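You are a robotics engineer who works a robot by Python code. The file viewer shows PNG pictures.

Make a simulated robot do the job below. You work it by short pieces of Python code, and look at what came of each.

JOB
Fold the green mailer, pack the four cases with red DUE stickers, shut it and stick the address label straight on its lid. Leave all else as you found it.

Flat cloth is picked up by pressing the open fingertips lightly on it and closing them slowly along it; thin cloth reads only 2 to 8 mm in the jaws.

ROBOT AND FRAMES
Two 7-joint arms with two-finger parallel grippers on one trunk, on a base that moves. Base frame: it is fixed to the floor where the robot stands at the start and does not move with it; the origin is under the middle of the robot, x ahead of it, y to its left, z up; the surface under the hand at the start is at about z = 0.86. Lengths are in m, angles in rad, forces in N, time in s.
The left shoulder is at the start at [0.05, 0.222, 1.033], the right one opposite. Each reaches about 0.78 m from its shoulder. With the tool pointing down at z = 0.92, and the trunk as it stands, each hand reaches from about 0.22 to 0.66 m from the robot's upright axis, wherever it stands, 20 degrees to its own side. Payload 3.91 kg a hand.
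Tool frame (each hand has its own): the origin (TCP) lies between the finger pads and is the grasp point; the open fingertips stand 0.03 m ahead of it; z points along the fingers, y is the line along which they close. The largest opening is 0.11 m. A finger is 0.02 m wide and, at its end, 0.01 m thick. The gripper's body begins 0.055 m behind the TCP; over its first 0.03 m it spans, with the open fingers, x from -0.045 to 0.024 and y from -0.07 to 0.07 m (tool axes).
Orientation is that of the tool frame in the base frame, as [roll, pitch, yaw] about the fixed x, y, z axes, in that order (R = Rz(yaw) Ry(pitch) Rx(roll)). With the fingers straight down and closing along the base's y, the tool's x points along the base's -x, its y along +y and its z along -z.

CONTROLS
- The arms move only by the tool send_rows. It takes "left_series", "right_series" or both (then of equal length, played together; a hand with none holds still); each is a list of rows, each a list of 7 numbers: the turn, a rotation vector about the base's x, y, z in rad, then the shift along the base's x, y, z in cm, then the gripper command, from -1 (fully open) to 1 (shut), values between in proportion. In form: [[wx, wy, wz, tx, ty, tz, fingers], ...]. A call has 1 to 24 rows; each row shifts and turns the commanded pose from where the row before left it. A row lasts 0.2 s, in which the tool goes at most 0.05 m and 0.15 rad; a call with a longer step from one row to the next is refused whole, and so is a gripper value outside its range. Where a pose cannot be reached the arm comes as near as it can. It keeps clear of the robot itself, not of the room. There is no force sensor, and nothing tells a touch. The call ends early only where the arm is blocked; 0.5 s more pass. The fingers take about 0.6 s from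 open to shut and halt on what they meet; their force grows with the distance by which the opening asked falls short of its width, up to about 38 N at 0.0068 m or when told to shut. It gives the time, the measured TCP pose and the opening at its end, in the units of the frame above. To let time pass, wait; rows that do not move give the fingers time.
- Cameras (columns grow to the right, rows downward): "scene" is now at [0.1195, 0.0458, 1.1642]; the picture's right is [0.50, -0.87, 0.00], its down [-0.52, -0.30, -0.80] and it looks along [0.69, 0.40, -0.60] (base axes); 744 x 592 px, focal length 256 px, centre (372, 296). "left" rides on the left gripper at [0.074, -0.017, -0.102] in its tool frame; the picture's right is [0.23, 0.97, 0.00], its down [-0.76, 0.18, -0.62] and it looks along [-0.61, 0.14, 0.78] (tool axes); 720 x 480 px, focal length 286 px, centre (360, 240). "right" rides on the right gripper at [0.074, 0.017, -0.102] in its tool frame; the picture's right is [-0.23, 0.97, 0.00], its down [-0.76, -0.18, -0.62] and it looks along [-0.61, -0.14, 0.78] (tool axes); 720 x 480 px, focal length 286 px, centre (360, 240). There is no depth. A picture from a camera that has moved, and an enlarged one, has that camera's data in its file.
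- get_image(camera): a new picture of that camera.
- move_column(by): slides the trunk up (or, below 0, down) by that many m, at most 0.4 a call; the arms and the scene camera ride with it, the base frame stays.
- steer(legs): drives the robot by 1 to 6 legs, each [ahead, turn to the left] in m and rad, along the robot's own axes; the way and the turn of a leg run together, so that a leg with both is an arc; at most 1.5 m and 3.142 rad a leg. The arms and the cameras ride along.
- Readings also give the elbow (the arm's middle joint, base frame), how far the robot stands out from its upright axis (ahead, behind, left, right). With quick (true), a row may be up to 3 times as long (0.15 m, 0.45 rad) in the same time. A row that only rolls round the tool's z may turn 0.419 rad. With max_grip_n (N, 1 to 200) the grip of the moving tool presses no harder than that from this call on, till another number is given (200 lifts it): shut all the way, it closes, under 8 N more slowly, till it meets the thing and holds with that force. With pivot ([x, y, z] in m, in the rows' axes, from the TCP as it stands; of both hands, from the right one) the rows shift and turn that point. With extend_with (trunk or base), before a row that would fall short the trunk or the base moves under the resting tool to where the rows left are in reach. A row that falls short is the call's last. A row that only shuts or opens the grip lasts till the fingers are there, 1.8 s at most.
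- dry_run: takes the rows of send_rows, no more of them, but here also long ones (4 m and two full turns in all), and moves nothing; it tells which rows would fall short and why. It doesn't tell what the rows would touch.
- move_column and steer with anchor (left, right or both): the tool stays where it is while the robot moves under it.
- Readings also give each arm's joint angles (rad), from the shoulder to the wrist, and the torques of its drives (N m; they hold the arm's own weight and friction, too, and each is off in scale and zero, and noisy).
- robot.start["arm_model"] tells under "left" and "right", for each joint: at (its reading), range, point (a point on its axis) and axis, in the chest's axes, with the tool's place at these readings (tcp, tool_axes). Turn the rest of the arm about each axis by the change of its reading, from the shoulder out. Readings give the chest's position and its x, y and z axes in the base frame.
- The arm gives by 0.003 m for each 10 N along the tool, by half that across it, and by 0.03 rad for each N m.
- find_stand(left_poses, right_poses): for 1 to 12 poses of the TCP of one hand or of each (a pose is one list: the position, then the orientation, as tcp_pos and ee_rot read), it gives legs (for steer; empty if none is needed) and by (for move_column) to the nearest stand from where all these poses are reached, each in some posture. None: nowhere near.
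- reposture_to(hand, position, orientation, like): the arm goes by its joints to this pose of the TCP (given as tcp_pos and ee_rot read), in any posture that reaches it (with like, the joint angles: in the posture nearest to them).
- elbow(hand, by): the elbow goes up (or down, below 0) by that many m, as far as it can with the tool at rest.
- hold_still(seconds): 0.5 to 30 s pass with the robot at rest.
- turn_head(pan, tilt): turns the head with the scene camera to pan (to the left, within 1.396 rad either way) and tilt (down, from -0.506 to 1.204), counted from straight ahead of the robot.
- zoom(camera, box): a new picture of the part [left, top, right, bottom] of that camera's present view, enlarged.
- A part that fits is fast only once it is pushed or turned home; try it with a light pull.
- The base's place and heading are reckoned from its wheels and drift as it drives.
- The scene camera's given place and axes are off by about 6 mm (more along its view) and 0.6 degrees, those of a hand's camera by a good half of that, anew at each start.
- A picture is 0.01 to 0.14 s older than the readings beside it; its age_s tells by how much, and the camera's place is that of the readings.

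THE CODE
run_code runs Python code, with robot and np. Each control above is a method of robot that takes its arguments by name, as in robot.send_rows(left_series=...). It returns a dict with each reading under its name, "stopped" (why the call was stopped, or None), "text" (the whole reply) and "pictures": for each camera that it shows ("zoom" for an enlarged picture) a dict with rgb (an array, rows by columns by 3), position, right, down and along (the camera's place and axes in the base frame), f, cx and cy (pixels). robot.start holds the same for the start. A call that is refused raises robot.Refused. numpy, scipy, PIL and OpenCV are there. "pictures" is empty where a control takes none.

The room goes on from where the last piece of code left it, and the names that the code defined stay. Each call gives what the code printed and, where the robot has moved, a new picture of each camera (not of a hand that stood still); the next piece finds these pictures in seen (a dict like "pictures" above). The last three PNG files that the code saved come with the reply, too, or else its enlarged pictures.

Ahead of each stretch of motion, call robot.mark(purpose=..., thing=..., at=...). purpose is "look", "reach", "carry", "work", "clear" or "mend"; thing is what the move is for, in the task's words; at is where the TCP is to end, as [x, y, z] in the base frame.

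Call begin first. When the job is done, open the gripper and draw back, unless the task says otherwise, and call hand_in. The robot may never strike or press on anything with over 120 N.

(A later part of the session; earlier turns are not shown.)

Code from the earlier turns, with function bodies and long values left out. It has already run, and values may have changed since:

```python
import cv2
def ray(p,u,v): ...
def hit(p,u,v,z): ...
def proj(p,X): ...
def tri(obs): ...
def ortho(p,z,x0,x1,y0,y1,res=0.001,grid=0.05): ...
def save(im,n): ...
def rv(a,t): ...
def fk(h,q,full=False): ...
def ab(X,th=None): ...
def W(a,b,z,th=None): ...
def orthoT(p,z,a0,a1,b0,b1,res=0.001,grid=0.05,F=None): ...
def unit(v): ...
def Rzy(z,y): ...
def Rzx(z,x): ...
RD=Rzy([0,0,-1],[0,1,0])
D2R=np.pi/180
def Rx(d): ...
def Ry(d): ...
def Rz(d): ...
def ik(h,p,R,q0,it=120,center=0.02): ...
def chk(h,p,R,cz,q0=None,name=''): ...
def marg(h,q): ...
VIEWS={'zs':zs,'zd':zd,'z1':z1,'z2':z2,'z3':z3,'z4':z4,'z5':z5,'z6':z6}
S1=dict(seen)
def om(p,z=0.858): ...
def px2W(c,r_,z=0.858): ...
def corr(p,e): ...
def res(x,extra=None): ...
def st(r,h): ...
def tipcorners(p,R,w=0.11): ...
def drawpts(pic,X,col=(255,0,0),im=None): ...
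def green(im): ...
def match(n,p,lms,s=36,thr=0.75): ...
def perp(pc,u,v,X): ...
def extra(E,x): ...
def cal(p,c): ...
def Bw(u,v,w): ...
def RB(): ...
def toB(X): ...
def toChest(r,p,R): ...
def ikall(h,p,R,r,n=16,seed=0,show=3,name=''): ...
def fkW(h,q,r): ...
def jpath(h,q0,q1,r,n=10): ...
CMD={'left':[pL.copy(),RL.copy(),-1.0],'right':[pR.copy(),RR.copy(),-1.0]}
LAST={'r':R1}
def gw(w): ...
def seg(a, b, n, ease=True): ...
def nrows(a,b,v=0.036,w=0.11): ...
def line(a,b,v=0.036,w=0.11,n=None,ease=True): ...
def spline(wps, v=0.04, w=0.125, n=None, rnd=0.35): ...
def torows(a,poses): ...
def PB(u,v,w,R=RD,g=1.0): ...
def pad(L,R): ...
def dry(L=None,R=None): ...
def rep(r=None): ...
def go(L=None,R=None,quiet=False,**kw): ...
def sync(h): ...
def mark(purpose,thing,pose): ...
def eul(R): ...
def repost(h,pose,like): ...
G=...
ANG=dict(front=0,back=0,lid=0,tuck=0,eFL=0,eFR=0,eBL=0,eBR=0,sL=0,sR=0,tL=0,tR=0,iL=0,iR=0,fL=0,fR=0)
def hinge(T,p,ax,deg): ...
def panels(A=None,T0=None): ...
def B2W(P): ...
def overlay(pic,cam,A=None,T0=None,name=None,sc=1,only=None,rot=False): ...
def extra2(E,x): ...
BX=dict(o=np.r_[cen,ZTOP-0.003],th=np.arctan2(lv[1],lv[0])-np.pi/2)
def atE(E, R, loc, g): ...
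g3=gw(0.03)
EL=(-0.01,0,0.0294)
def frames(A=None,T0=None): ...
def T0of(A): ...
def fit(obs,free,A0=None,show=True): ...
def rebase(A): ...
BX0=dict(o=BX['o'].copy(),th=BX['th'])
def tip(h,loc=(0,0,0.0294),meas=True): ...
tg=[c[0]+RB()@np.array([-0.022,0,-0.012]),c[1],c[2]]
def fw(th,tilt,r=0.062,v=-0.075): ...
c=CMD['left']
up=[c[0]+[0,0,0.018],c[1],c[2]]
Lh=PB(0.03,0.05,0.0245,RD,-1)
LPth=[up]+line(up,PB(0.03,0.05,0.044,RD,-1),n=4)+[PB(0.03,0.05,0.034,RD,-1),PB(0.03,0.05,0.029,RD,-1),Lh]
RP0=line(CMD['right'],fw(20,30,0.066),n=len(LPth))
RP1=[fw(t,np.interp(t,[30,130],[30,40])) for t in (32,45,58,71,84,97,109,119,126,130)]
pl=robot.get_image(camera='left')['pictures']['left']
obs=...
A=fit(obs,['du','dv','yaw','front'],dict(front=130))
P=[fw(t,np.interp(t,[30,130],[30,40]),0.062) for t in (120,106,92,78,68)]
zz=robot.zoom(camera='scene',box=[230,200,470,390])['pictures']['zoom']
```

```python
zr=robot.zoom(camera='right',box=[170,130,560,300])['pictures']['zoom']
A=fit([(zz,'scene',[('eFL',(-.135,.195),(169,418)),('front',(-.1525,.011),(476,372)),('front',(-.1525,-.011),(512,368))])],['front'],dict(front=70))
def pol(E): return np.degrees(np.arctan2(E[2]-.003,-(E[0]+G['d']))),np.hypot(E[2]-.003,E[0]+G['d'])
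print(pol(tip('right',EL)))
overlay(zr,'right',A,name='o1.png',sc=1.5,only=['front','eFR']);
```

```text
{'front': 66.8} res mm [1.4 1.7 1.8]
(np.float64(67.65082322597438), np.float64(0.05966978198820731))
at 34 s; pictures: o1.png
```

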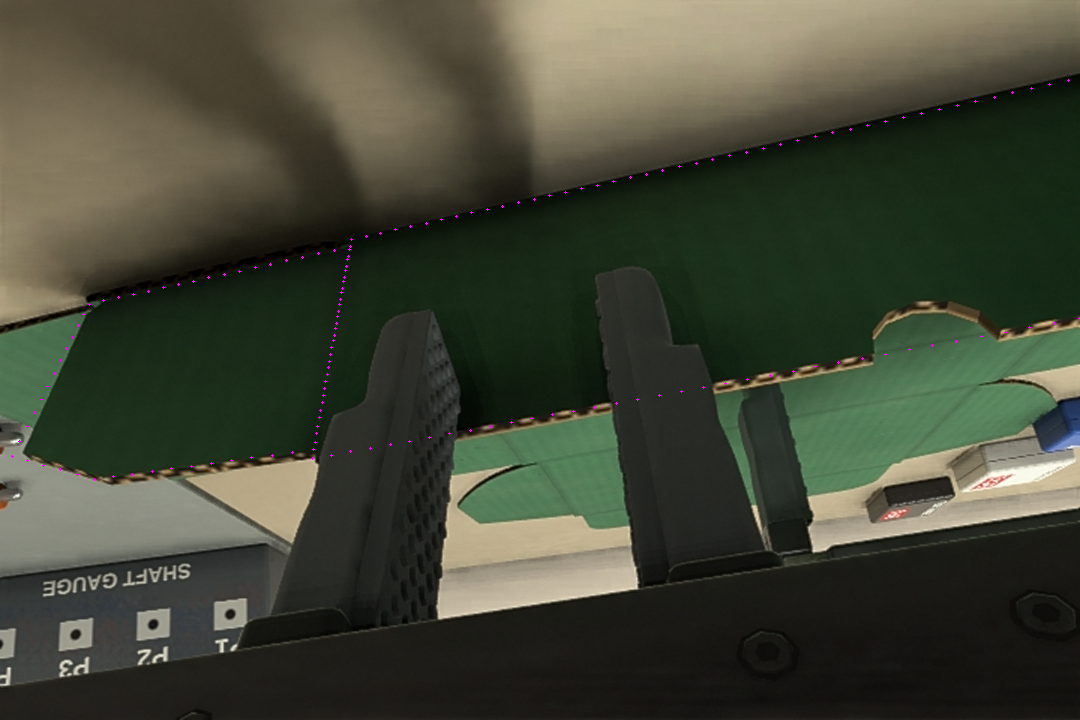

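```python
P=[fw(t,31,0.064) for t in (56,44,38)]
mark('clear','front wall of the green mailer',P[-1]); go(R=P)
zz=robot.zoom(camera='scene',box=[230,200,470,390])['pictures']['zoom']
overlay(zz,'scene',dict(front=57),name='o1.png'); print(pol(tip('right',EL)))
```

```text
l B [0.0307 0.0495 0.0327] err mm [ 1.6 -1.9  8.2] rot [ 0.001 -0.008  0.009] w 0.1098 q [ 1.38  0.06 -1.61  0.82  1.46 -1.4   0.92] tq [7.01, -0.76, 3.13, 1.03, 0.17, 0.25, -0.17]
r B [-0.1521 -0.0744  0.0596] err mm [ 0.5  0.6 -2.9] rot [-0.002 -0.001  0.004] w 0.0301 q [ 1.56  0.7  -2.    2.25 -2.43  1.23 -1.51] tq [11.23, -0.87, 4.81, 1.34, -0.49, 0.04, -0.05]
(np.float64(36.221594456984896), np.float64(0.06185464682527372))
at 35 s; pictures: scene, right, o1.png
```

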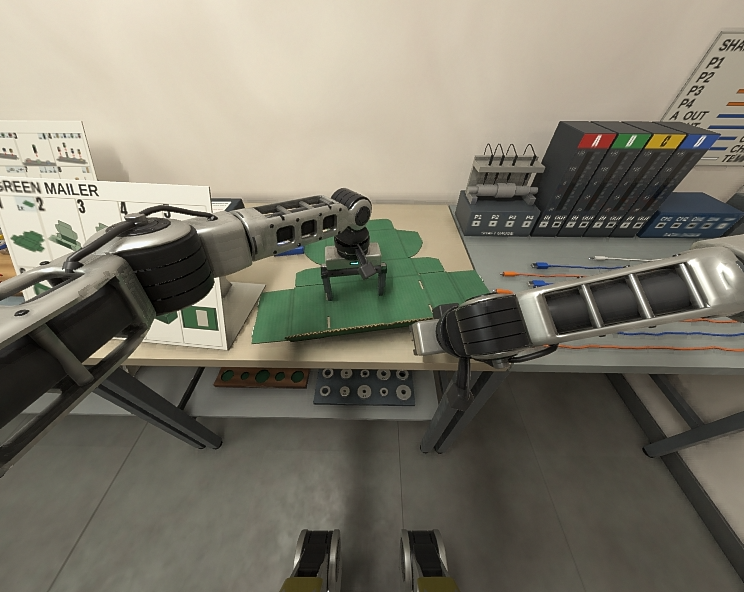

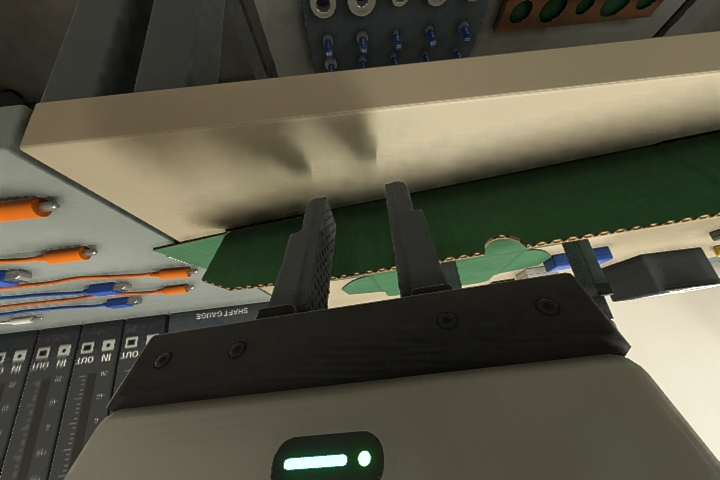

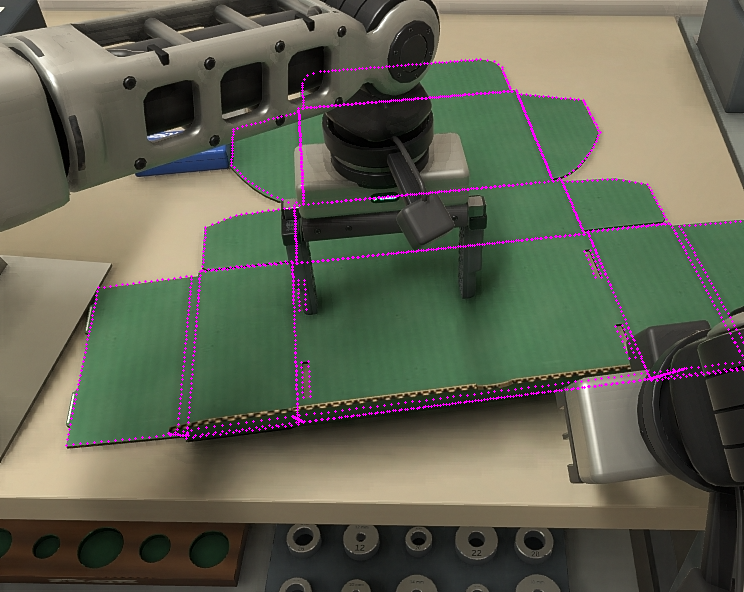

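```python
pr=robot.get_image(camera='right')['pictures']['right']
zr=robot.zoom(camera='right',box=[170,160,560,330])['pictures']['zoom']
A=fit([(zz,'scene',[('eFL',(-.135,.195),(169,428)),('front',(-.1525,.011),(477,385)),('front',(-.1525,-.011),(513,381))])],['front'],dict(front=60))
overlay(zr,'right',A,name='o1.png',sc=1.5,only=['front','eFR']);
```

```text
{'front': 60.6} res mm [1.2 1.2 1.1]
at 35 s; pictures: o1.png
```

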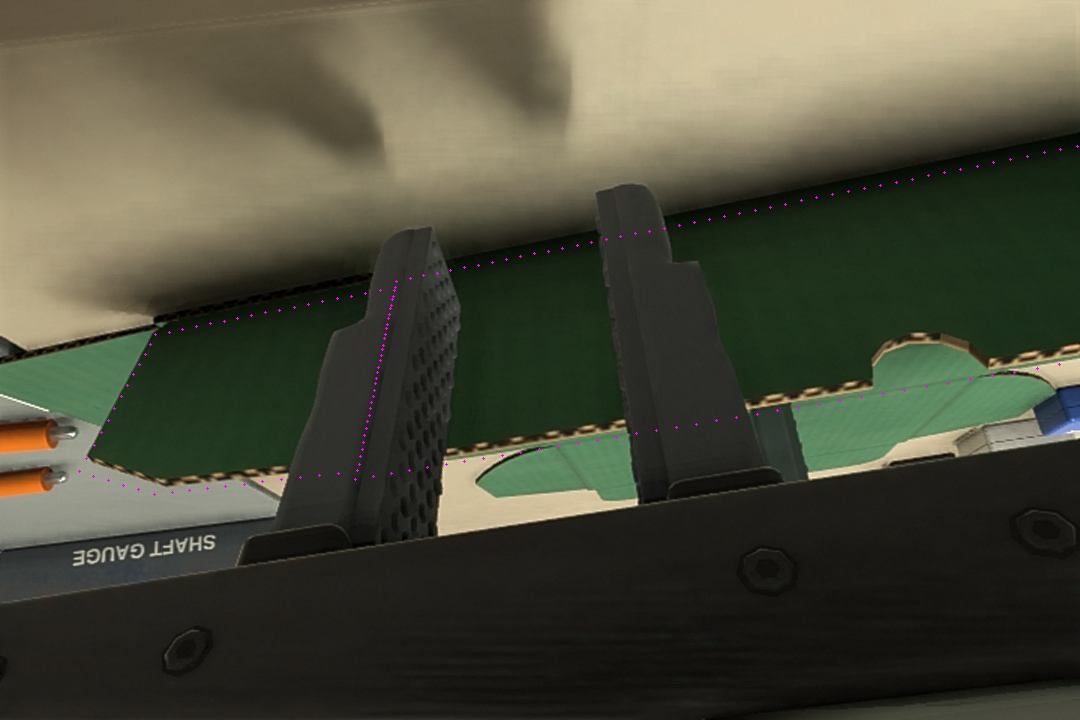

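```python
ANG['front']=61
def fw2(th,tilt,r=0.060,v=-0.075,t=0.001):
    R=Ry(-tilt)@RD; tt=np.array([-np.cos(th*D2R),0,np.sin(th*D2R)]); n=np.array([-np.sin(th*D2R),0,-np.cos(th*D2R)])
    k=(R[:,0]@n); s=-np.tanh(k*4)  # leading corner
    C=np.array([-G['d'],v,0.003])+r*tt+n*(t+0.01*abs(k))-tt*(R[:,0]@tt)*0.01*s
    return atE(C,R,(0,0,0.0294),g3)
def errB(h): return (st(LAST['r'],h)[0]-CMD[h][0])@RB()
P=[fw2(t,np.interp(t,[30,130],[30,38])) for t in (50,64,79,94,109,123,135,145)]
dry(R=P+[fw2(160,38),fw2(176,38)])
mark('work','crease the front wall of the green mailer flat',fw2(176,38)); go(R=P)
if np.linalg.norm(errB('right'))<0.006:
    go(R=[fw2(153,38),fw2(161,38)])
    if np.linalg.norm(errB('right'))<0.006:
        go(R=[fw2(169,38),fw2(176,38)])
pl=robot.get_image(camera='left')['pictures']['left']
overlay(pl,'left',dict(front=176),name='o2.png');
```

```text
every row is in reach
l B [0.0309 0.0497 0.0327] err mm [ 1.8 -1.6  8.2] rot [-0.001 -0.008  0.003] w 0.1098 q [ 1.38  0.06 -1.61  0.82  1.46 -1.4   0.91] tq [6.67, -1.26, 2.99, 1.81, 0.77, -0.16, -0.03]
r B [-0.0477 -0.075   0.0629] err mm [-1.   0.  -0.1] rot [-0.003 -0.001  0.01 ] w 0.03 q [ 1.54  0.6  -1.95  1.91 -2.44  1.05 -1.65] tq [13.03, -0.67, 5.82, -1.29, -0.9, -0.33, -0.08]
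l B [0.0305 0.0497 0.0325] err mm [ 1.4 -1.6  8. ] rot [-0.001 -0.008  0.003] w 0.1099 q [ 1.37  0.06 -1.61  0.82  1.46 -1.4   0.91] tq [7.32, -2.0, 4.0, 1.27, 0.82, 0.08, -0.11]
r B [-0.0364 -0.0748  0.0599] err mm [-2.9  0.2  7.5] rot [-0.001 -0.01   0.009] w 0.0294 q [ 1.53  0.58 -1.94  1.85 -2.44  1.02 -1.66] tq [8.73, -1.11, 2.71, -1.28, -0.24, -0.62, -0.08]
at 38 s; pictures: scene, right, o2.png
```

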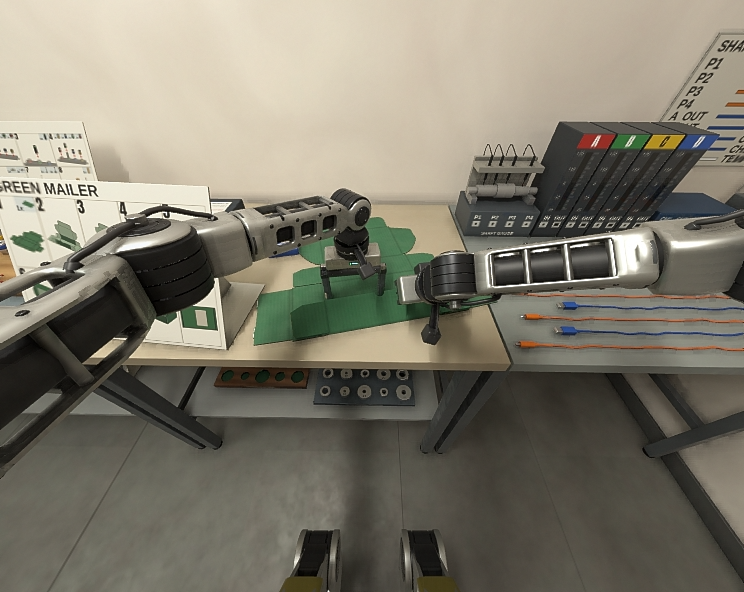

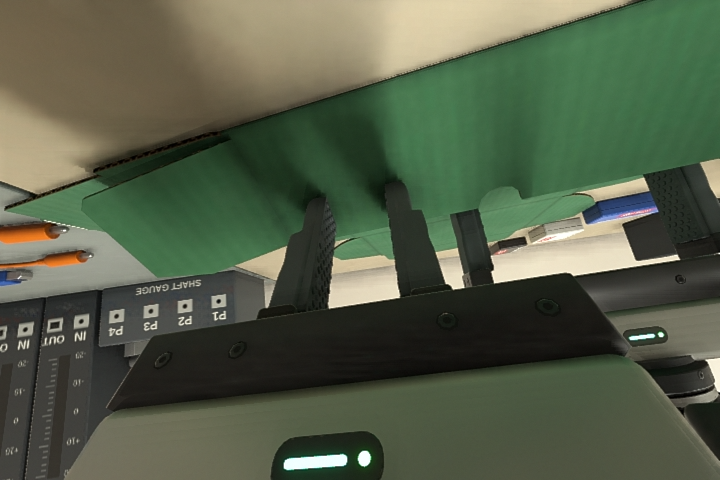

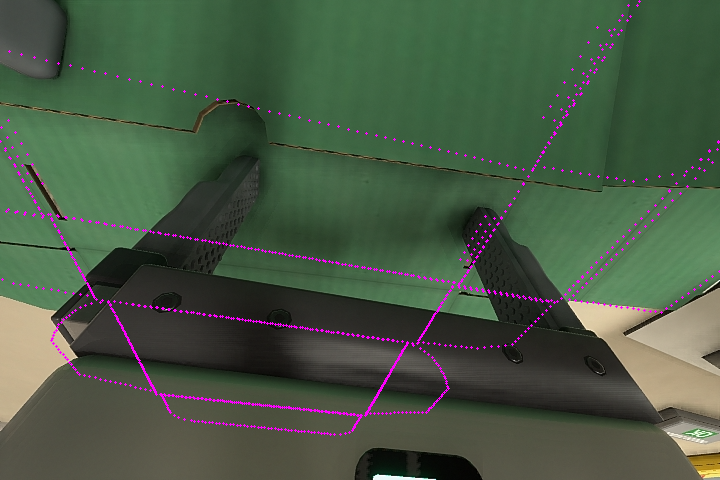

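```python
zz=robot.zoom(camera='scene',box=[230,200,470,390])['pictures']['zoom']
save(zz['rgb'],'o1.png'); save(pl['rgb'],'o2.png')
print(LAST['r']['chest position'],LAST['r']['robot x, y, heading'])
```

```text
[-0.0123, 0.1356, 1.1905] [-0.0075, 0.1363, 0.268]
at 38 s; pictures: o1.png, o2.png
```

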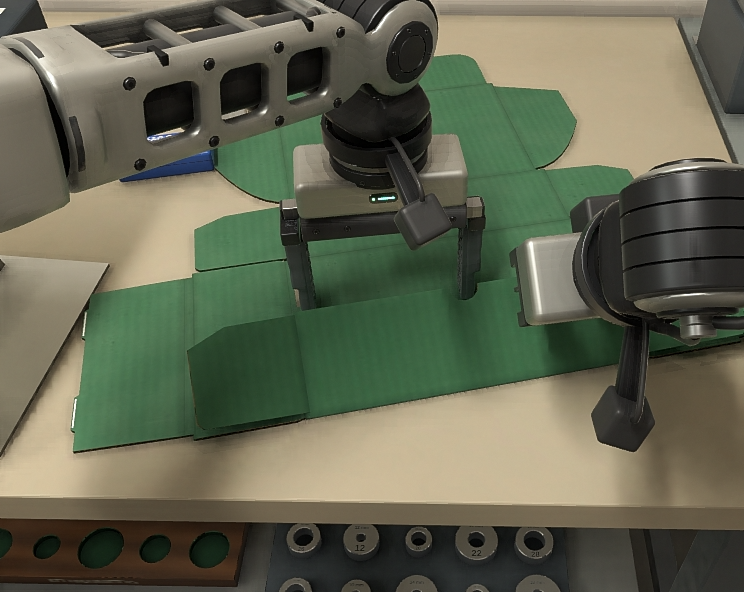

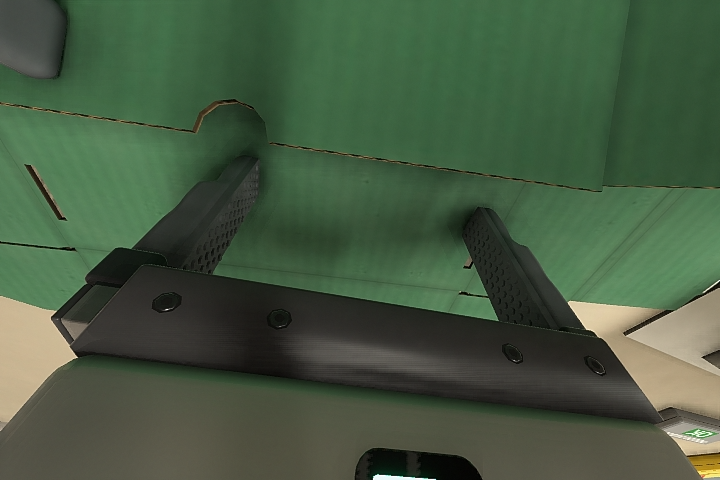

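```python
pr=seen['right']
obs=[(zz,'scene',[('iL',(-.0735,.2745),(73,451)),('iL',(.0735,.2745),(94,295)),('fR',(.279,-.176),(558,90)),('lid',(.3065,-.112),(494,83)),('eFL',(-.135,.195,0),(188,349)),('front',(-.1525,.120,0),(293,315))]),
(pl,'left',[('front',(-.1525,.120,0),(602,191)),('front',(-.1525,.011,0),(269,142)),('front',(-.1525,-.011,0),(193,129)),('base',(.026,-.117),(28,165)),('base',(.058,-.117),(64,219)),('base',(.058,.117),(466,268))]),
(pr,'right',[('iR',(-.0735,-.2745),(6,208)),('eFR',(-.135,-.195,0),(157,275))])]
A=fit(obs,['du','dv','yaw','front','eFL','eFR'],dict(front=150))
overlay(zz,'scene',A,T0of(A),name='o1.png',sc=1.5); overlay(pl,'left',A,T0of(A),name='o2.png',sc=1.5); overlay(pr,'right',A,T0of(A),name='o3.png',sc=1.5);
```

```text
{'du': 12.6, 'dv': 0.2, 'yaw': 3.9, 'front': 144.3, 'eFL': 5.2, 'eFR': -13.8} res mm [0.5 2.3 0.6 2.2 1.7 5.2 0.6 0.7 1.  1.8 1.6 1.5 3.  2. ]
at 38 s; pictures: o1.png, o2.png, o3.png
```

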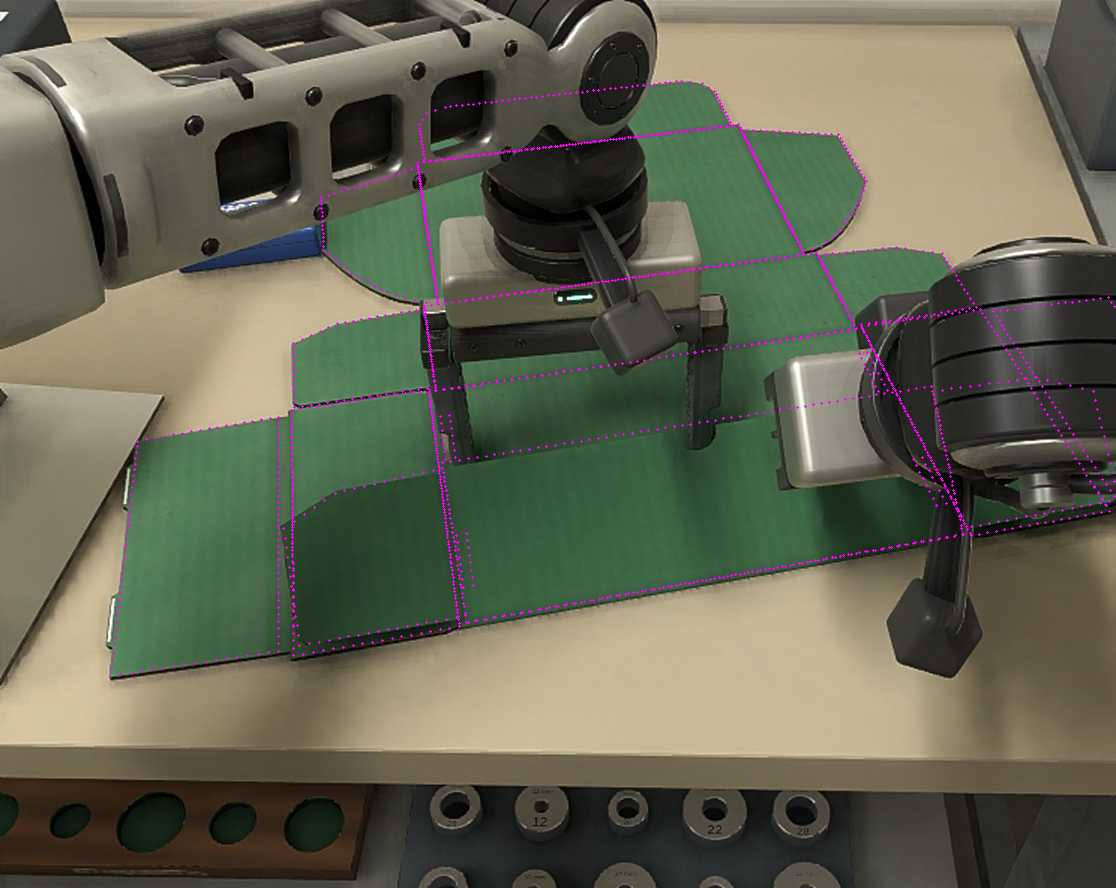

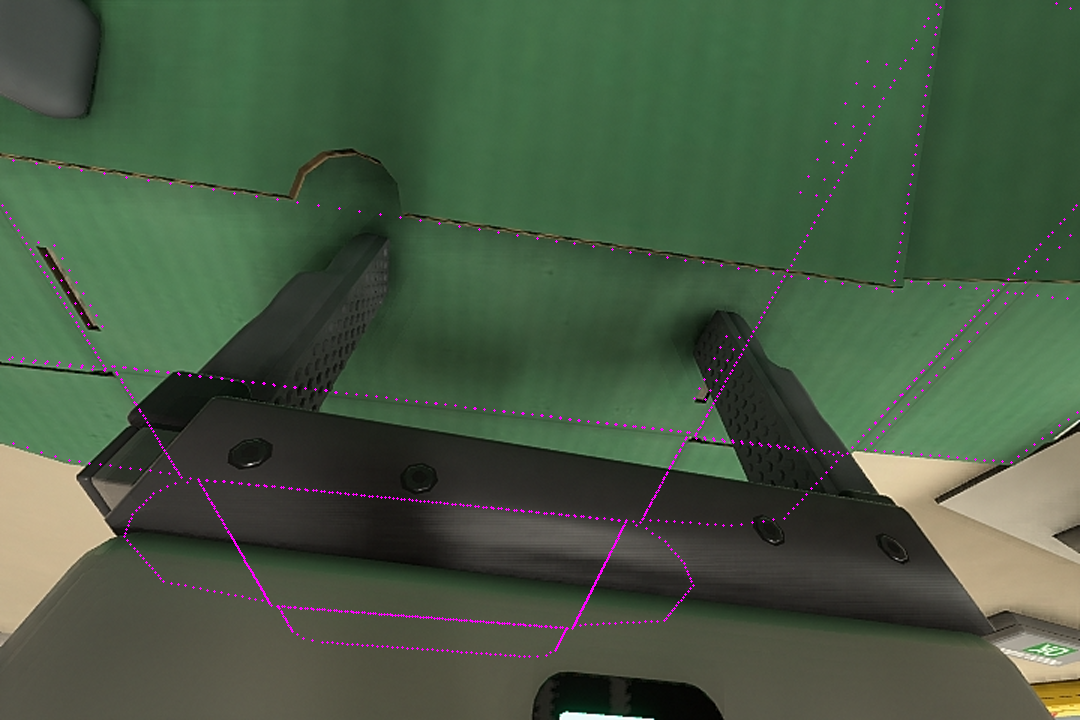

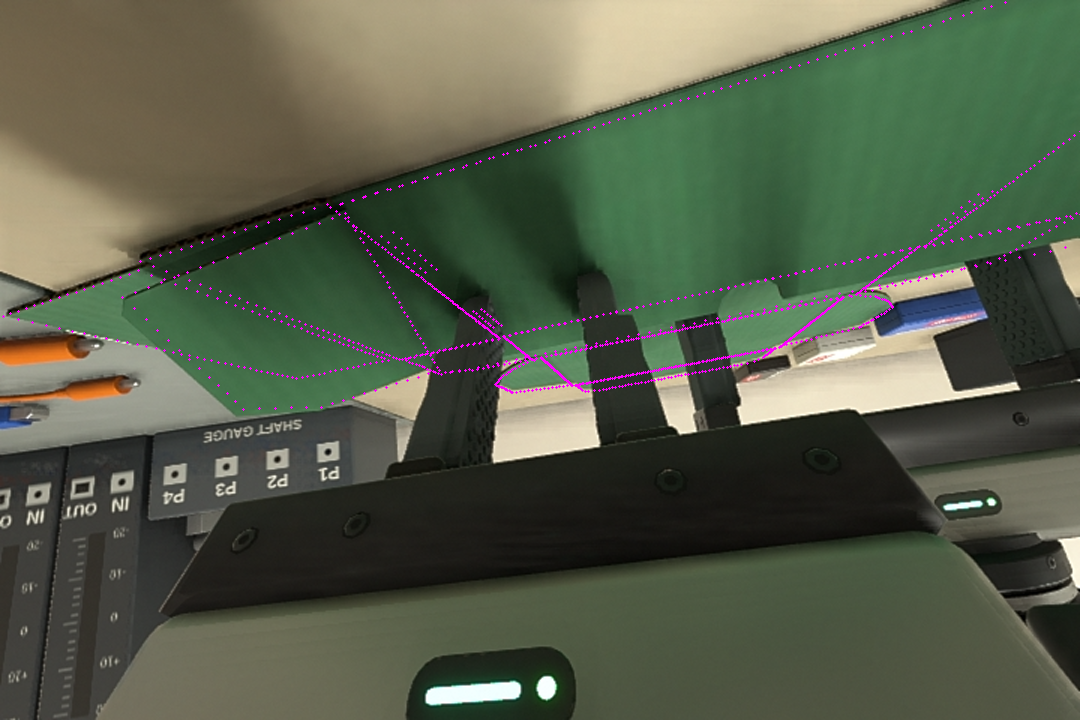

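```python
rebase(A); ANG['eFL']=ANG['eFR']=0
robot.mark(purpose='work',thing='let the front crease set',at=[float(t) for t in CMD['right'][0]])
LAST['r']=robot.hold_still(seconds=4); rep()
P=[fw2(t,np.interp(t,[30,130],[30,38]),v=-0.072) for t in (138,124,108,92,76,62,50)]
mark('clear','front wall of the green mailer',P[-1]); go(R=P)
zz=robot.zoom(camera='scene',box=[230,200,470,390])['pictures']['zoom']
overlay(zz,'scene',dict(front=71),name='o1.png'); print(pol(tip('right',EL)))
```

```text
l B [0.0212 0.0481 0.0325] err mm [ 1.3 -1.8  8. ] rot [-0.002 -0.005  0.004] w 0.1099 q [ 1.38  0.06 -1.61  0.82  1.46 -1.4   0.91] tq [7.35, -1.67, 3.8, 1.29, 0.59, 0.24, -0.04]
r B [-0.0523 -0.0715  0.0582] err mm [-1.2  0.5  5.8] rot [ 0.    -0.006  0.005] w 0.0293 q [ 1.53  0.57 -1.94  1.84 -2.44  1.02 -1.66] tq [10.07, -1.32, 3.35, -0.69, -0.21, -0.41, -0.1]
l B [0.0214 0.0481 0.0325] err mm [ 1.5 -1.7  8. ] rot [ 0.001 -0.002  0.002] w 0.1099 q [ 1.38  0.06 -1.61  0.83  1.46 -1.41  0.92] tq [7.33, -0.94, 3.64, 0.85, 0.15, 0.54, -0.05]
r B [-0.1429 -0.0724  0.0674] err mm [-1.2 -0.4 -0.7] rot [ 0.    -0.     0.003] w 0.0299 q [ 1.61  0.73 -2.    2.17 -2.36  1.12 -1.66] tq [11.12, -0.97, 5.31, 1.19, -0.41, 0.01, -0.08]
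(np.float64(47.74106441457112), np.float64(0.06024585692269405))
at 44 s; pictures: scene, right, o1.png
```

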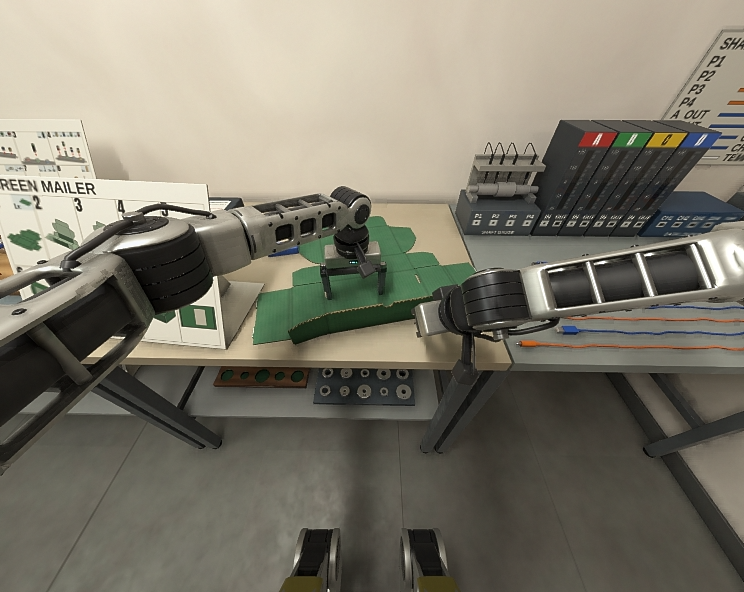

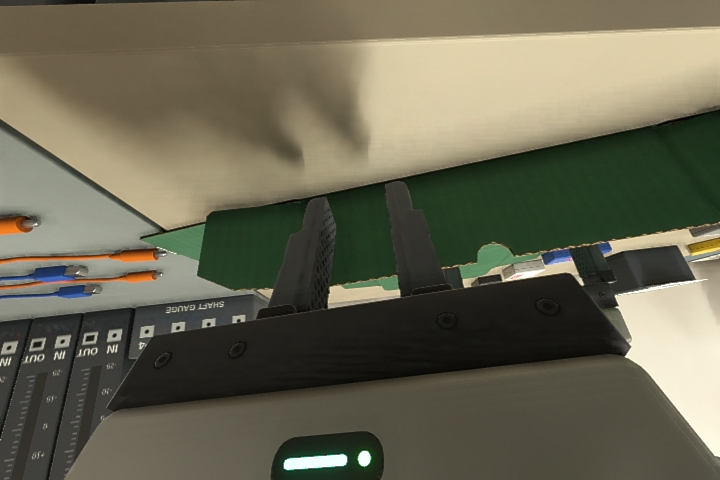

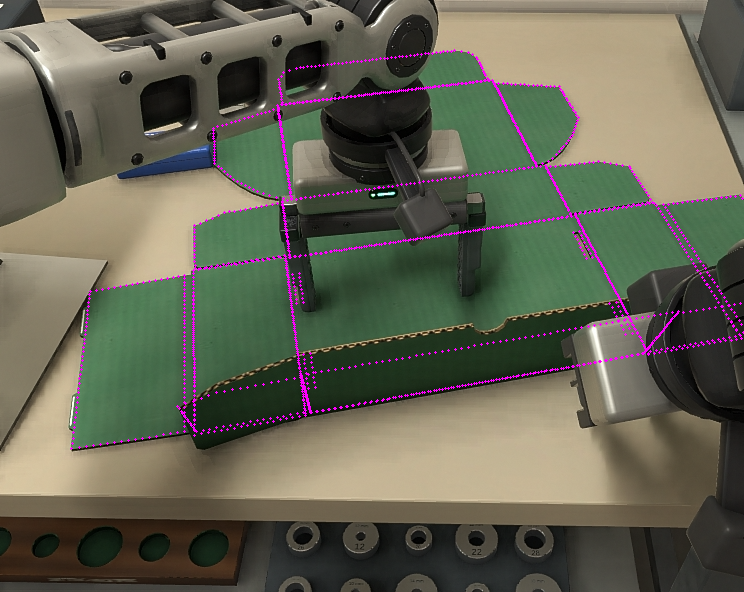

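```python
zr=robot.zoom(camera='right',box=[130,120,560,330])['pictures']['zoom']
obs=[(zz,'scene',[('iL',(-.0735,.2745),(71,449)),('iL',(.0735,.2745),(92,293)),('fR',(.279,-.176),(558,87)),('front',(-.1525,.011,.0015),(471,325)),('front',(-.1525,-.011,.0015),(508,319)),('front',(-.1525,.12,.0015),(296,353)),('eFL',(-.135,.195,.0015),(188,403))]),
(seen['right'],'right',[('front',(-.1525,-.011,0),(477,260)),('front',(-.1525,.011,0),(513,255)),('eFR',(-.135,-.195,0),(197,274)),('eFR',(-.147,-.17,0),(223,290))])]
A=fit(obs,['du','dv','yaw','front','eFL','eFR'],dict(front=88))
overlay(zz,'scene',A,T0of(A),name='o1.png',sc=1.5); overlay(zr,'right',A,T0of(A),name='o2.png',sc=1.5,only=['front','eFR','iR']);
```

```text
{'du': -0.3, 'dv': -0.1, 'yaw': 0.1, 'front': 83.3, 'eFL': -6.8, 'eFR': -12.2} res mm [0.5 2.2 0.9 2.2 0.4 1.6 5.6 1.7 2.3 4.2 2.7]
at 44 s; pictures: o1.png, o2.png
```

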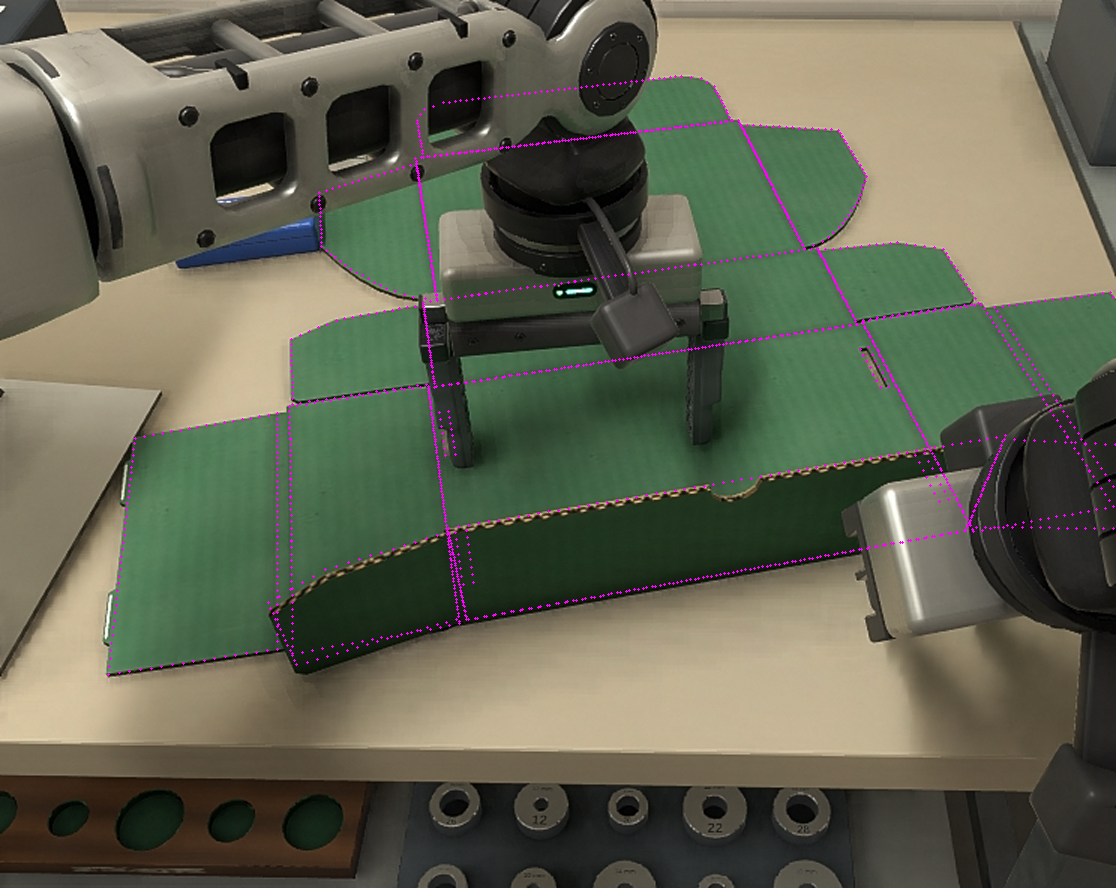

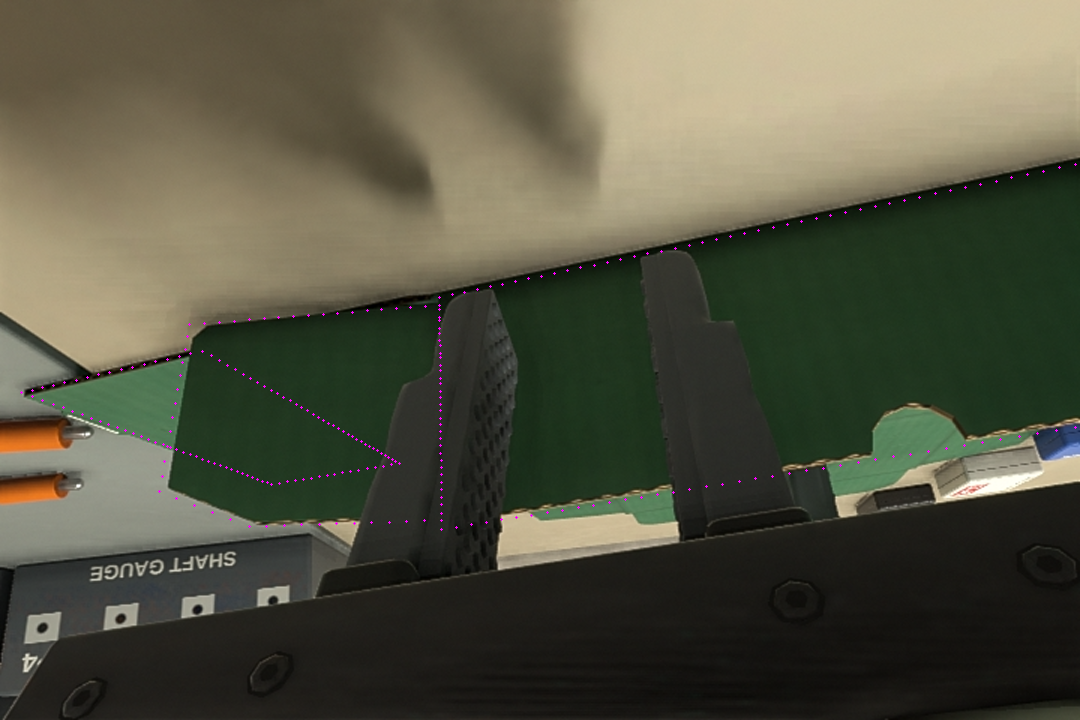

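```python
rebase(A); ANG['eFL']=-12
def toB0(X): return (np.asarray(X)-BX0['o'])@rv([0,0,1],BX0['th'])
print('now in orig frame',toB0(BX['o']),np.degrees(BX['th']-BX0['th']))
s1c,r1c=cal(VIEWS['s1'],'scene'),cal(VIEWS['r1'],'right')
for n,a,b in(('plug3',(712,417),(57,206)),('plug1',(653,286),(130,326)),('plug2',(727,347),(62,278))):
    X,e=tri([(s1c,*a),(r1c,*b)]); print(n,toB0(X),e)
for uv in((20,458),(90,459),(640,470),(690,470)): print('edge',toB0(hit(s1c,*uv,0.8602)))
for uv in((72,263),(0,380)): print('plate',toB0(hit(s1c,*uv,0.864)))
# final frame
BXF=dict(o=BX0['o']+rv([0,0,1],BX0['th'])@np.array([-0.134+0.0785-0.052,0.009,0]),th=BX0['th']-0.7*D2R)
class frame:
    def __init__(s,F): s.F=F
    def __enter__(s): s.old=dict(BX); BX.update(s.F)
    def __exit__(s,*a): BX.update(s.old)
def shifted(r,d):
    r=dict(r); C=np.array(r['chest axes']); r['chest position']=list(np.array(r['chest position'])+C[0]*d); return r
def Rfork(roll,yaw=0,pitch=0): return Ry(-roll)@Rz(-yaw)@Rx(-pitch)@Rzx([0,1,0],[1,0,0])
rr=shifted(LAST['r'],0.06)
with frame(BXF):
    for nm,ps in(('ready',PB(0.17,-0.23,0.11,Rfork(15,12))),('in',PB(0.2,-0.128,0.10,Rfork(15,12))),('pinch',PB(0.178,-0.128,0.09,Rfork(40,0))),('120',PB(0.04,-0.128,0.12,Rfork(90,0))),('147',PB(-0.01,-0.128,0.087,Rfork(120,0)))):
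        ikall('right',ps[0],ps[1],rr,name=nm,show=2,n=12)
    ps=PB(-0.064,0,0.025); ikall('left',ps[0],ps[1],rr,name='tilt',show=2,n=8)
```

```text
now in orig frame [0.0347 0.0053 0.    ] 12.782056251516423
plug3 [-0.0947 -0.2743  0.0054] [array([ 0.9, -0.3]), array([ 0.6, -0.3])]
plug1 [ 0.0502 -0.2764  0.0048] [array([ 0.7, -0.3]), array([ 0.5, -0.3])]
plug2 [-0.0237 -0.3155  0.0054] [array([ 1.4, -0.6]), array([ 1. , -0.5])]
edge [-0.1291  0.2557 -0.    ]
edge [-0.1298  0.2032 -0.    ]
edge [-0.1379 -0.2056 -0.    ]
edge [-0.1379 -0.2426 -0.    ]
plate [0.0802 0.2748 0.0038]
plate [-0.0598  0.2941  0.0038]
ready        r [ 0.86  0.9  -1.17  1.07 -0.12  1.27 -0.65] marg 0.74 elbow [ 0.21 -0.44 -0.12]
ready        r [ 0.62  0.78 -0.64  1.07 -0.52  1.34 -0.44] marg 0.67 elbow [ 0.19 -0.42 -0.17]
in           r [ 0.89  0.7  -1.18  1.06 -0.17  1.07 -0.64] marg 0.93 elbow [ 0.24 -0.4  -0.14]
in           r [ 0.67  0.55 -0.64  1.06 -0.68  1.17 -0.4 ] marg 0.83 elbow [ 0.22 -0.37 -0.19]
pinch        r [ 0.78  0.56 -0.81  0.94 -0.63  1.38 -0.88] marg 0.63 elbow [ 0.24 -0.37 -0.17]
pinch        r [ 0.67  0.42 -0.39  0.94  2.13 -1.51  2.39] marg 0.50 elbow [ 0.23 -0.34 -0.21]
120          r [ 0.48  1.03 -0.86  1.74 -0.41  1.   -1.8 ] marg 0.77 elbow [ 0.14 -0.47 -0.14]
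120          r [ 0.16  0.7  -0.28  1.74 -0.89  1.23 -1.46] marg 0.77 elbow [ 0.11 -0.41 -0.22]
147          r [ 0.13  0.99 -0.61  1.83 -0.55  1.01 -2.34] marg 0.66 elbow [ 0.09 -0.47 -0.17]
147          r [-0.08  0.56 -0.08  1.83 -1.04  1.35 -1.99] marg 0.65 elbow [ 0.05 -0.38 -0.25]
tilt         l [ 1.41  0.21 -1.83  2.    1.3  -1.38  1.83] marg 0.51 elbow [ 0.34  0.27 -0.05]
tilt         l [ 1.43  0.2  -1.85  2.   -1.83  1.35 -1.31] marg 0.51 elbow [ 0.34  0.26 -0.05]
at 44 s; pictures: none, as the robot has not moved
```

```python
print('plate corner now',toB0(hit(cal(zz,'scene'),108,261,0.864)),'board corner',toB0(hit(cal(seen['scene'],'scene'),228,349,0.861)),toB0(hit(cal(S1['scene'],'scene'),228,348,0.861)))
def gpts(w=0.11,h='right'):
    P=[]
    for sy in(-1,1):
        for x in(-.01,.01):
            for z,t in((0.0294,0),(0.0294,0.009),(0.005,0),(0.005,0.015),(-0.02,0),(-0.02,0.016),(-0.042,0),(-0.042,0.022),(-0.07,0.022)): P.append([x,sy*(w/2+t),z])
        for x in(-0.024,0.024):
            for z in(-0.055,-0.085,-0.115):
                for y in(0.07,0.035,0): P.append([x,sy*y,z])
        for z in(-0.055,-0.085): P.append([-0.045,sy*0.022,z])
    cy=0.02 if h=='right' else -0.02
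    for dx in(-1,1):
        for dy in(-1,1):
            for dz in(-1,1): P.append([0.085+dx*0.022,cy+dy*0.022,-0.115+dz*0.022])
    for a in np.arange(0,6.28,0.785):
        for z in(-0.14,-0.19,-0.22): P.append([0.045*np.cos(a),0.045*np.sin(a),z])
    return np.array(P)
def gB(pose,h): return toB(gpts(0.055*(1-pose[2]),h)@pose[1].T+pose[0])
def pdist(X,A=None,T0=None,skip=()):
    best=(9,None,None); F=frames(A,T0); flat=panels({k:0 for k in ANG})
    for n,T in F.items():
        if n in skip: continue
        Y=(X-T[:3,3])@T[:3,:3]; poly=flat[n][:,:2].astype(np.float32)
        for y,xx in zip(Y,X):
            if abs(y[2])>best[0]+0.003: continue
            d2=max(0,-cv2.pointPolygonTest(poly*1000,(float(y[0]*1000),float(y[1]*1000)),True)/1000); d=np.hypot(d2,max(0,abs(y[2]-0.0015)-0.0015))
            if d<best[0]: best=(round(float(d),3),n,np.round(xx,3))
    return best
def clear(P,h,A=None,other=None,step=1,T0=None,skip=()):
    for i,ps in list(enumerate(P))[::step]:
        X=gB(ps,h); s=''
        if other is not None:
            o=other[min(i,len(other)-1)]; Y=gB(o,'left' if h=='right' else 'right'); s='hand %.3f'%np.min(np.linalg.norm(X[:,None]-Y[None],axis=-1))
        print(i,np.round(toB(ps[0]),3),'minw %.3f'%X[:,2].min(),pdist(X,A,T0,skip),s)
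with frame(BXF):
    ps=PB(0.17-0.06,-0.245,0.125,Rfork(12,12),-1)
Rready=ps
c=CMD['right']
mid=[Bw(-0.13,-0.2,0.16),RB()@Rzx([0.25,0.55,-0.8],[-0.6,0.8,0.3]),gw(0.07)]
q0=np.array(LAST['r']['right_joint angles']); q1=np.array([0.86,0.9,-1.17,1.07,-0.12,1.27,-0.65])
q1=ik('right',*toChest(LAST['r'],ps[0],ps[1]),q1)[0]; print(q1)
def jposes(h,q0,q1,n,g0,g1,lift=0):
    out=[]; p0=fkW(h,q0,LAST['r'])[0]; e0=CMD[h][0]-p0
    for k in range(1,n+1):
        s=k/n; p,R,_=fkW(h,q0+(q1-q0)*s,LAST['r']); out.append([p+e0*(1-s)+np.array([0,0,lift*np.sin(np.pi*s**0.7)]),R,g0+(g1-g0)*s])
    return out
JP=jposes('right',q0,q1,8,c[2],-1,0.06)
clear(JP,'right',other=[CMD['left']])
```

```text
plate corner now [0.0792 0.2845 0.0038] board corner [-0.1072  0.3045  0.0008] [-0.1072  0.302   0.0008]
[ 0.8881  0.9438 -1.1733  1.0803 -0.1138  1.2837 -0.563 ]
0 [-0.147 -0.091  0.083] minw 0.048 (0.03, 'front', array([-0.118, -0.068,  0.062])) hand 0.061
1 [-0.158 -0.1    0.082] minw 0.048 (0.032, 'front', array([-0.121, -0.079,  0.083])) hand 0.071
2 [-0.165 -0.101  0.081] minw 0.048 (0.03, 'front', array([-0.12 , -0.093,  0.076])) hand 0.086
3 [-0.165 -0.1    0.084] minw 0.047 (0.025, 'front', array([-0.113, -0.118,  0.088])) hand 0.088
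4 [-0.154 -0.105  0.091] minw 0.045 (0.012, 'front', array([-0.102, -0.109,  0.071])) hand 0.122
5 [-0.133 -0.125  0.102] minw 0.046 (0.002, 'eFR', array([-0.101, -0.167,  0.064])) hand 0.118
6 [-0.108 -0.165  0.114] minw 0.052 (0.0, 'eFR', array([-0.092, -0.149,  0.06 ])) hand 0.142
7 [-0.088 -0.229  0.125] minw 0.045 (0.031, 'eFR', array([-0.071, -0.201,  0.062])) hand 0.191
at 44 s; pictures: none, as the robot has not moved
```

```python
def repath(JP,wps):
    # orientations and grips of JP on a smooth position path through wps
    from scipy.interpolate import CubicSpline
    wps=np.array(wps); d=np.r_[0,np.cumsum(np.linalg.norm(np.diff(wps,axis=0),axis=1))]; cs_=CubicSpline(d/d[-1],wps,bc_type='natural')
    return [[cs_((i+1)/len(JP)),p[1],p[2]] for i,p in enumerate(JP)]
JP=repath(jposes('right',q0,q1,30,c[2],-1),[c[0],Bw(-0.158,-0.12,0.115),Bw(-0.135,-0.19,0.14),Rready[0]]); JP[-1]=Rready
RPth=spline([c]+JP,rnd=0); print(len(RPth))
clear(RPth,'right',other=[CMD['left']],step=2); dry(R=RPth)
```

```text
34
0 [-0.143 -0.075  0.072] minw 0.040 (0.031, 'front', array([-0.119, -0.051,  0.052])) hand 0.061
2 [-0.147 -0.081  0.079] minw 0.046 (0.032, 'front', array([-0.12 , -0.058,  0.059])) hand 0.058
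4 [-0.15  -0.088  0.087] minw 0.052 (0.032, 'front', array([-0.121, -0.065,  0.066])) hand 0.060
6 [-0.153 -0.096  0.095] minw 0.060 (0.032, 'front', array([-0.122, -0.075,  0.073])) hand 0.073
8 [-0.156 -0.105  0.103] minw 0.069 (0.032, 'front', array([-0.122, -0.085,  0.08 ])) hand 0.074
10 [-0.158 -0.115  0.111] minw 0.076 (0.033, 'front', array([-0.121, -0.098,  0.085])) hand 0.088
12 [-0.158 -0.126  0.119] minw 0.085 (0.033, 'front', array([-0.12 , -0.112,  0.09 ])) hand 0.111
14 [-0.157 -0.138  0.125] minw 0.093 (0.033, 'eFR', array([-0.118, -0.127,  0.093])) hand 0.128
16 [-0.154 -0.15   0.131] minw 0.095 (0.031, 'eFR', array([-0.115, -0.143,  0.095])) hand 0.146
18 [-0.15  -0.163  0.136] minw 0.095 (0.028, 'eFR', array([-0.113, -0.159,  0.095])) hand 0.159
20 [-0.144 -0.175  0.139] minw 0.093 (0.025, 'eFR', array([-0.109, -0.172,  0.093])) hand 0.168
22 [-0.137 -0.187  0.14 ] minw 0.089 (0.025, 'eFR', array([-0.106, -0.184,  0.089])) hand 0.177
24 [-0.129 -0.197  0.139] minw 0.084 (0.023, 'eFR', array([-0.102, -0.192,  0.084])) hand 0.180
26 [-0.12  -0.206  0.137] minw 0.078 (0.021, 'eFR', array([-0.096, -0.198,  0.078])) hand 0.183
28 [-0.111 -0.213  0.134] minw 0.072 (0.02, 'eFR', array([-0.09 , -0.201,  0.072])) hand 0.190
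30 [-0.101 -0.22   0.131] minw 0.063 (0.022, 'eFR', array([-0.083, -0.202,  0.067])) hand 0.193
32 [-0.092 -0.226  0.127] minw 0.051 (0.027, 'eFR', array([-0.075, -0.201,  0.063])) hand 0.193
every row is in reach
at 44 s; pictures: scene
```

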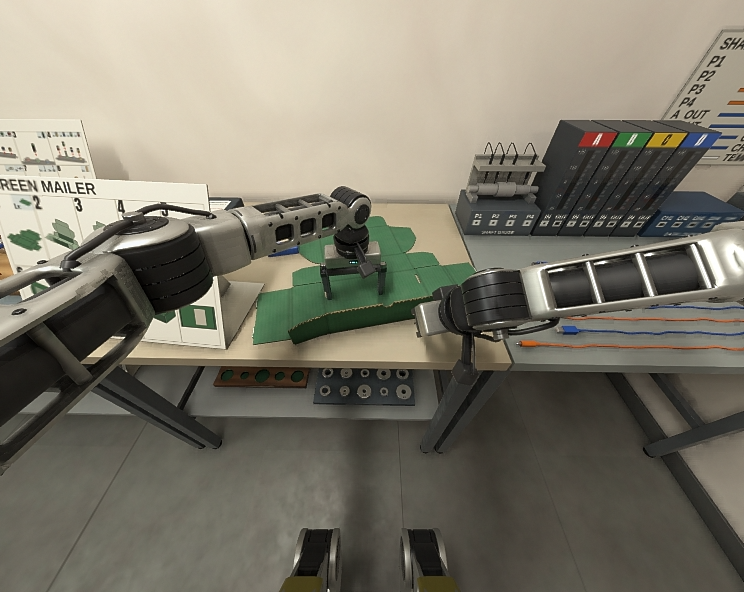

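```python
c=CMD['left']; up=[c[0]+[0,0,0.02],c[1],c[2]]
LPth=[c]*12+line(c,up,n=2)+line(up,PB(-0.056,0.005,0.044,RD,-1),n=6)
mark('reach','lid of the green mailer, from the side',Rready); go(LPth,RPth)
robot.mark(purpose='reach',thing='lid of the green mailer (drive nearer)',at=[float(t) for t in Rready[0]+0.06*np.array(LAST['r']['chest axes'][0])])
r=robot.steer(legs=[[0.06,0]],anchor='left'); LAST['r']=r; print(r['stopped'],r['robot x, y, heading']); rep()
sync('left'); sync('right')
zz=robot.zoom(camera='scene',box=[200,200,540,440])['pictures']['zoom']
overlay(zz,'scene',name='o1.png',sc=1.3); overlay(robot.get_image(camera='left')['pictures']['left'],'left',name='o2.png');
```

```text
l B [-0.0568  0.0062  0.0435] err mm [-0.8  1.2 -0.5] rot [ 0.001 -0.002  0.   ] w 0.1098 q [ 1.41  0.06 -1.63  1.15  1.45 -1.44  1.32] tq [11.39, -1.29, 9.1, 1.07, 0.1, 0.1, 0.04]
r B [-0.0884 -0.2295  0.1221] err mm [-0.5 -0.7 -2.9] rot [ 0.    -0.001 -0.003] w 0.1082 q [ 1.1   0.98 -1.54  1.1   0.12  1.27 -0.69] tq [12.82, 2.94, 4.92, 0.54, 0.66, 0.54, -0.09]
None [0.0483, 0.153, 0.27]
l B [-0.0586  0.0077  0.0421] err mm [-2.6  2.7 -1.9] rot [ 0.001 -0.004  0.   ] w 0.1098 q [ 1.41  0.16 -1.66  1.46  1.42 -1.44  1.54] tq [10.5, -1.35, 9.96, 0.78, 0.19, 0.09, -0.03]
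r B [-0.0324 -0.2427  0.1237] err mm [ 55.5 -13.9  -1.3] rot [-0.001 -0.002 -0.001] w 0.1082 q [ 1.09  0.98 -1.54  1.1   0.12  1.28 -0.69] tq [12.51, 3.69, 5.02, 1.05, 0.76, 0.36, -0.16]
at 54 s; pictures: scene, right, left, o1.png, o2.png
```

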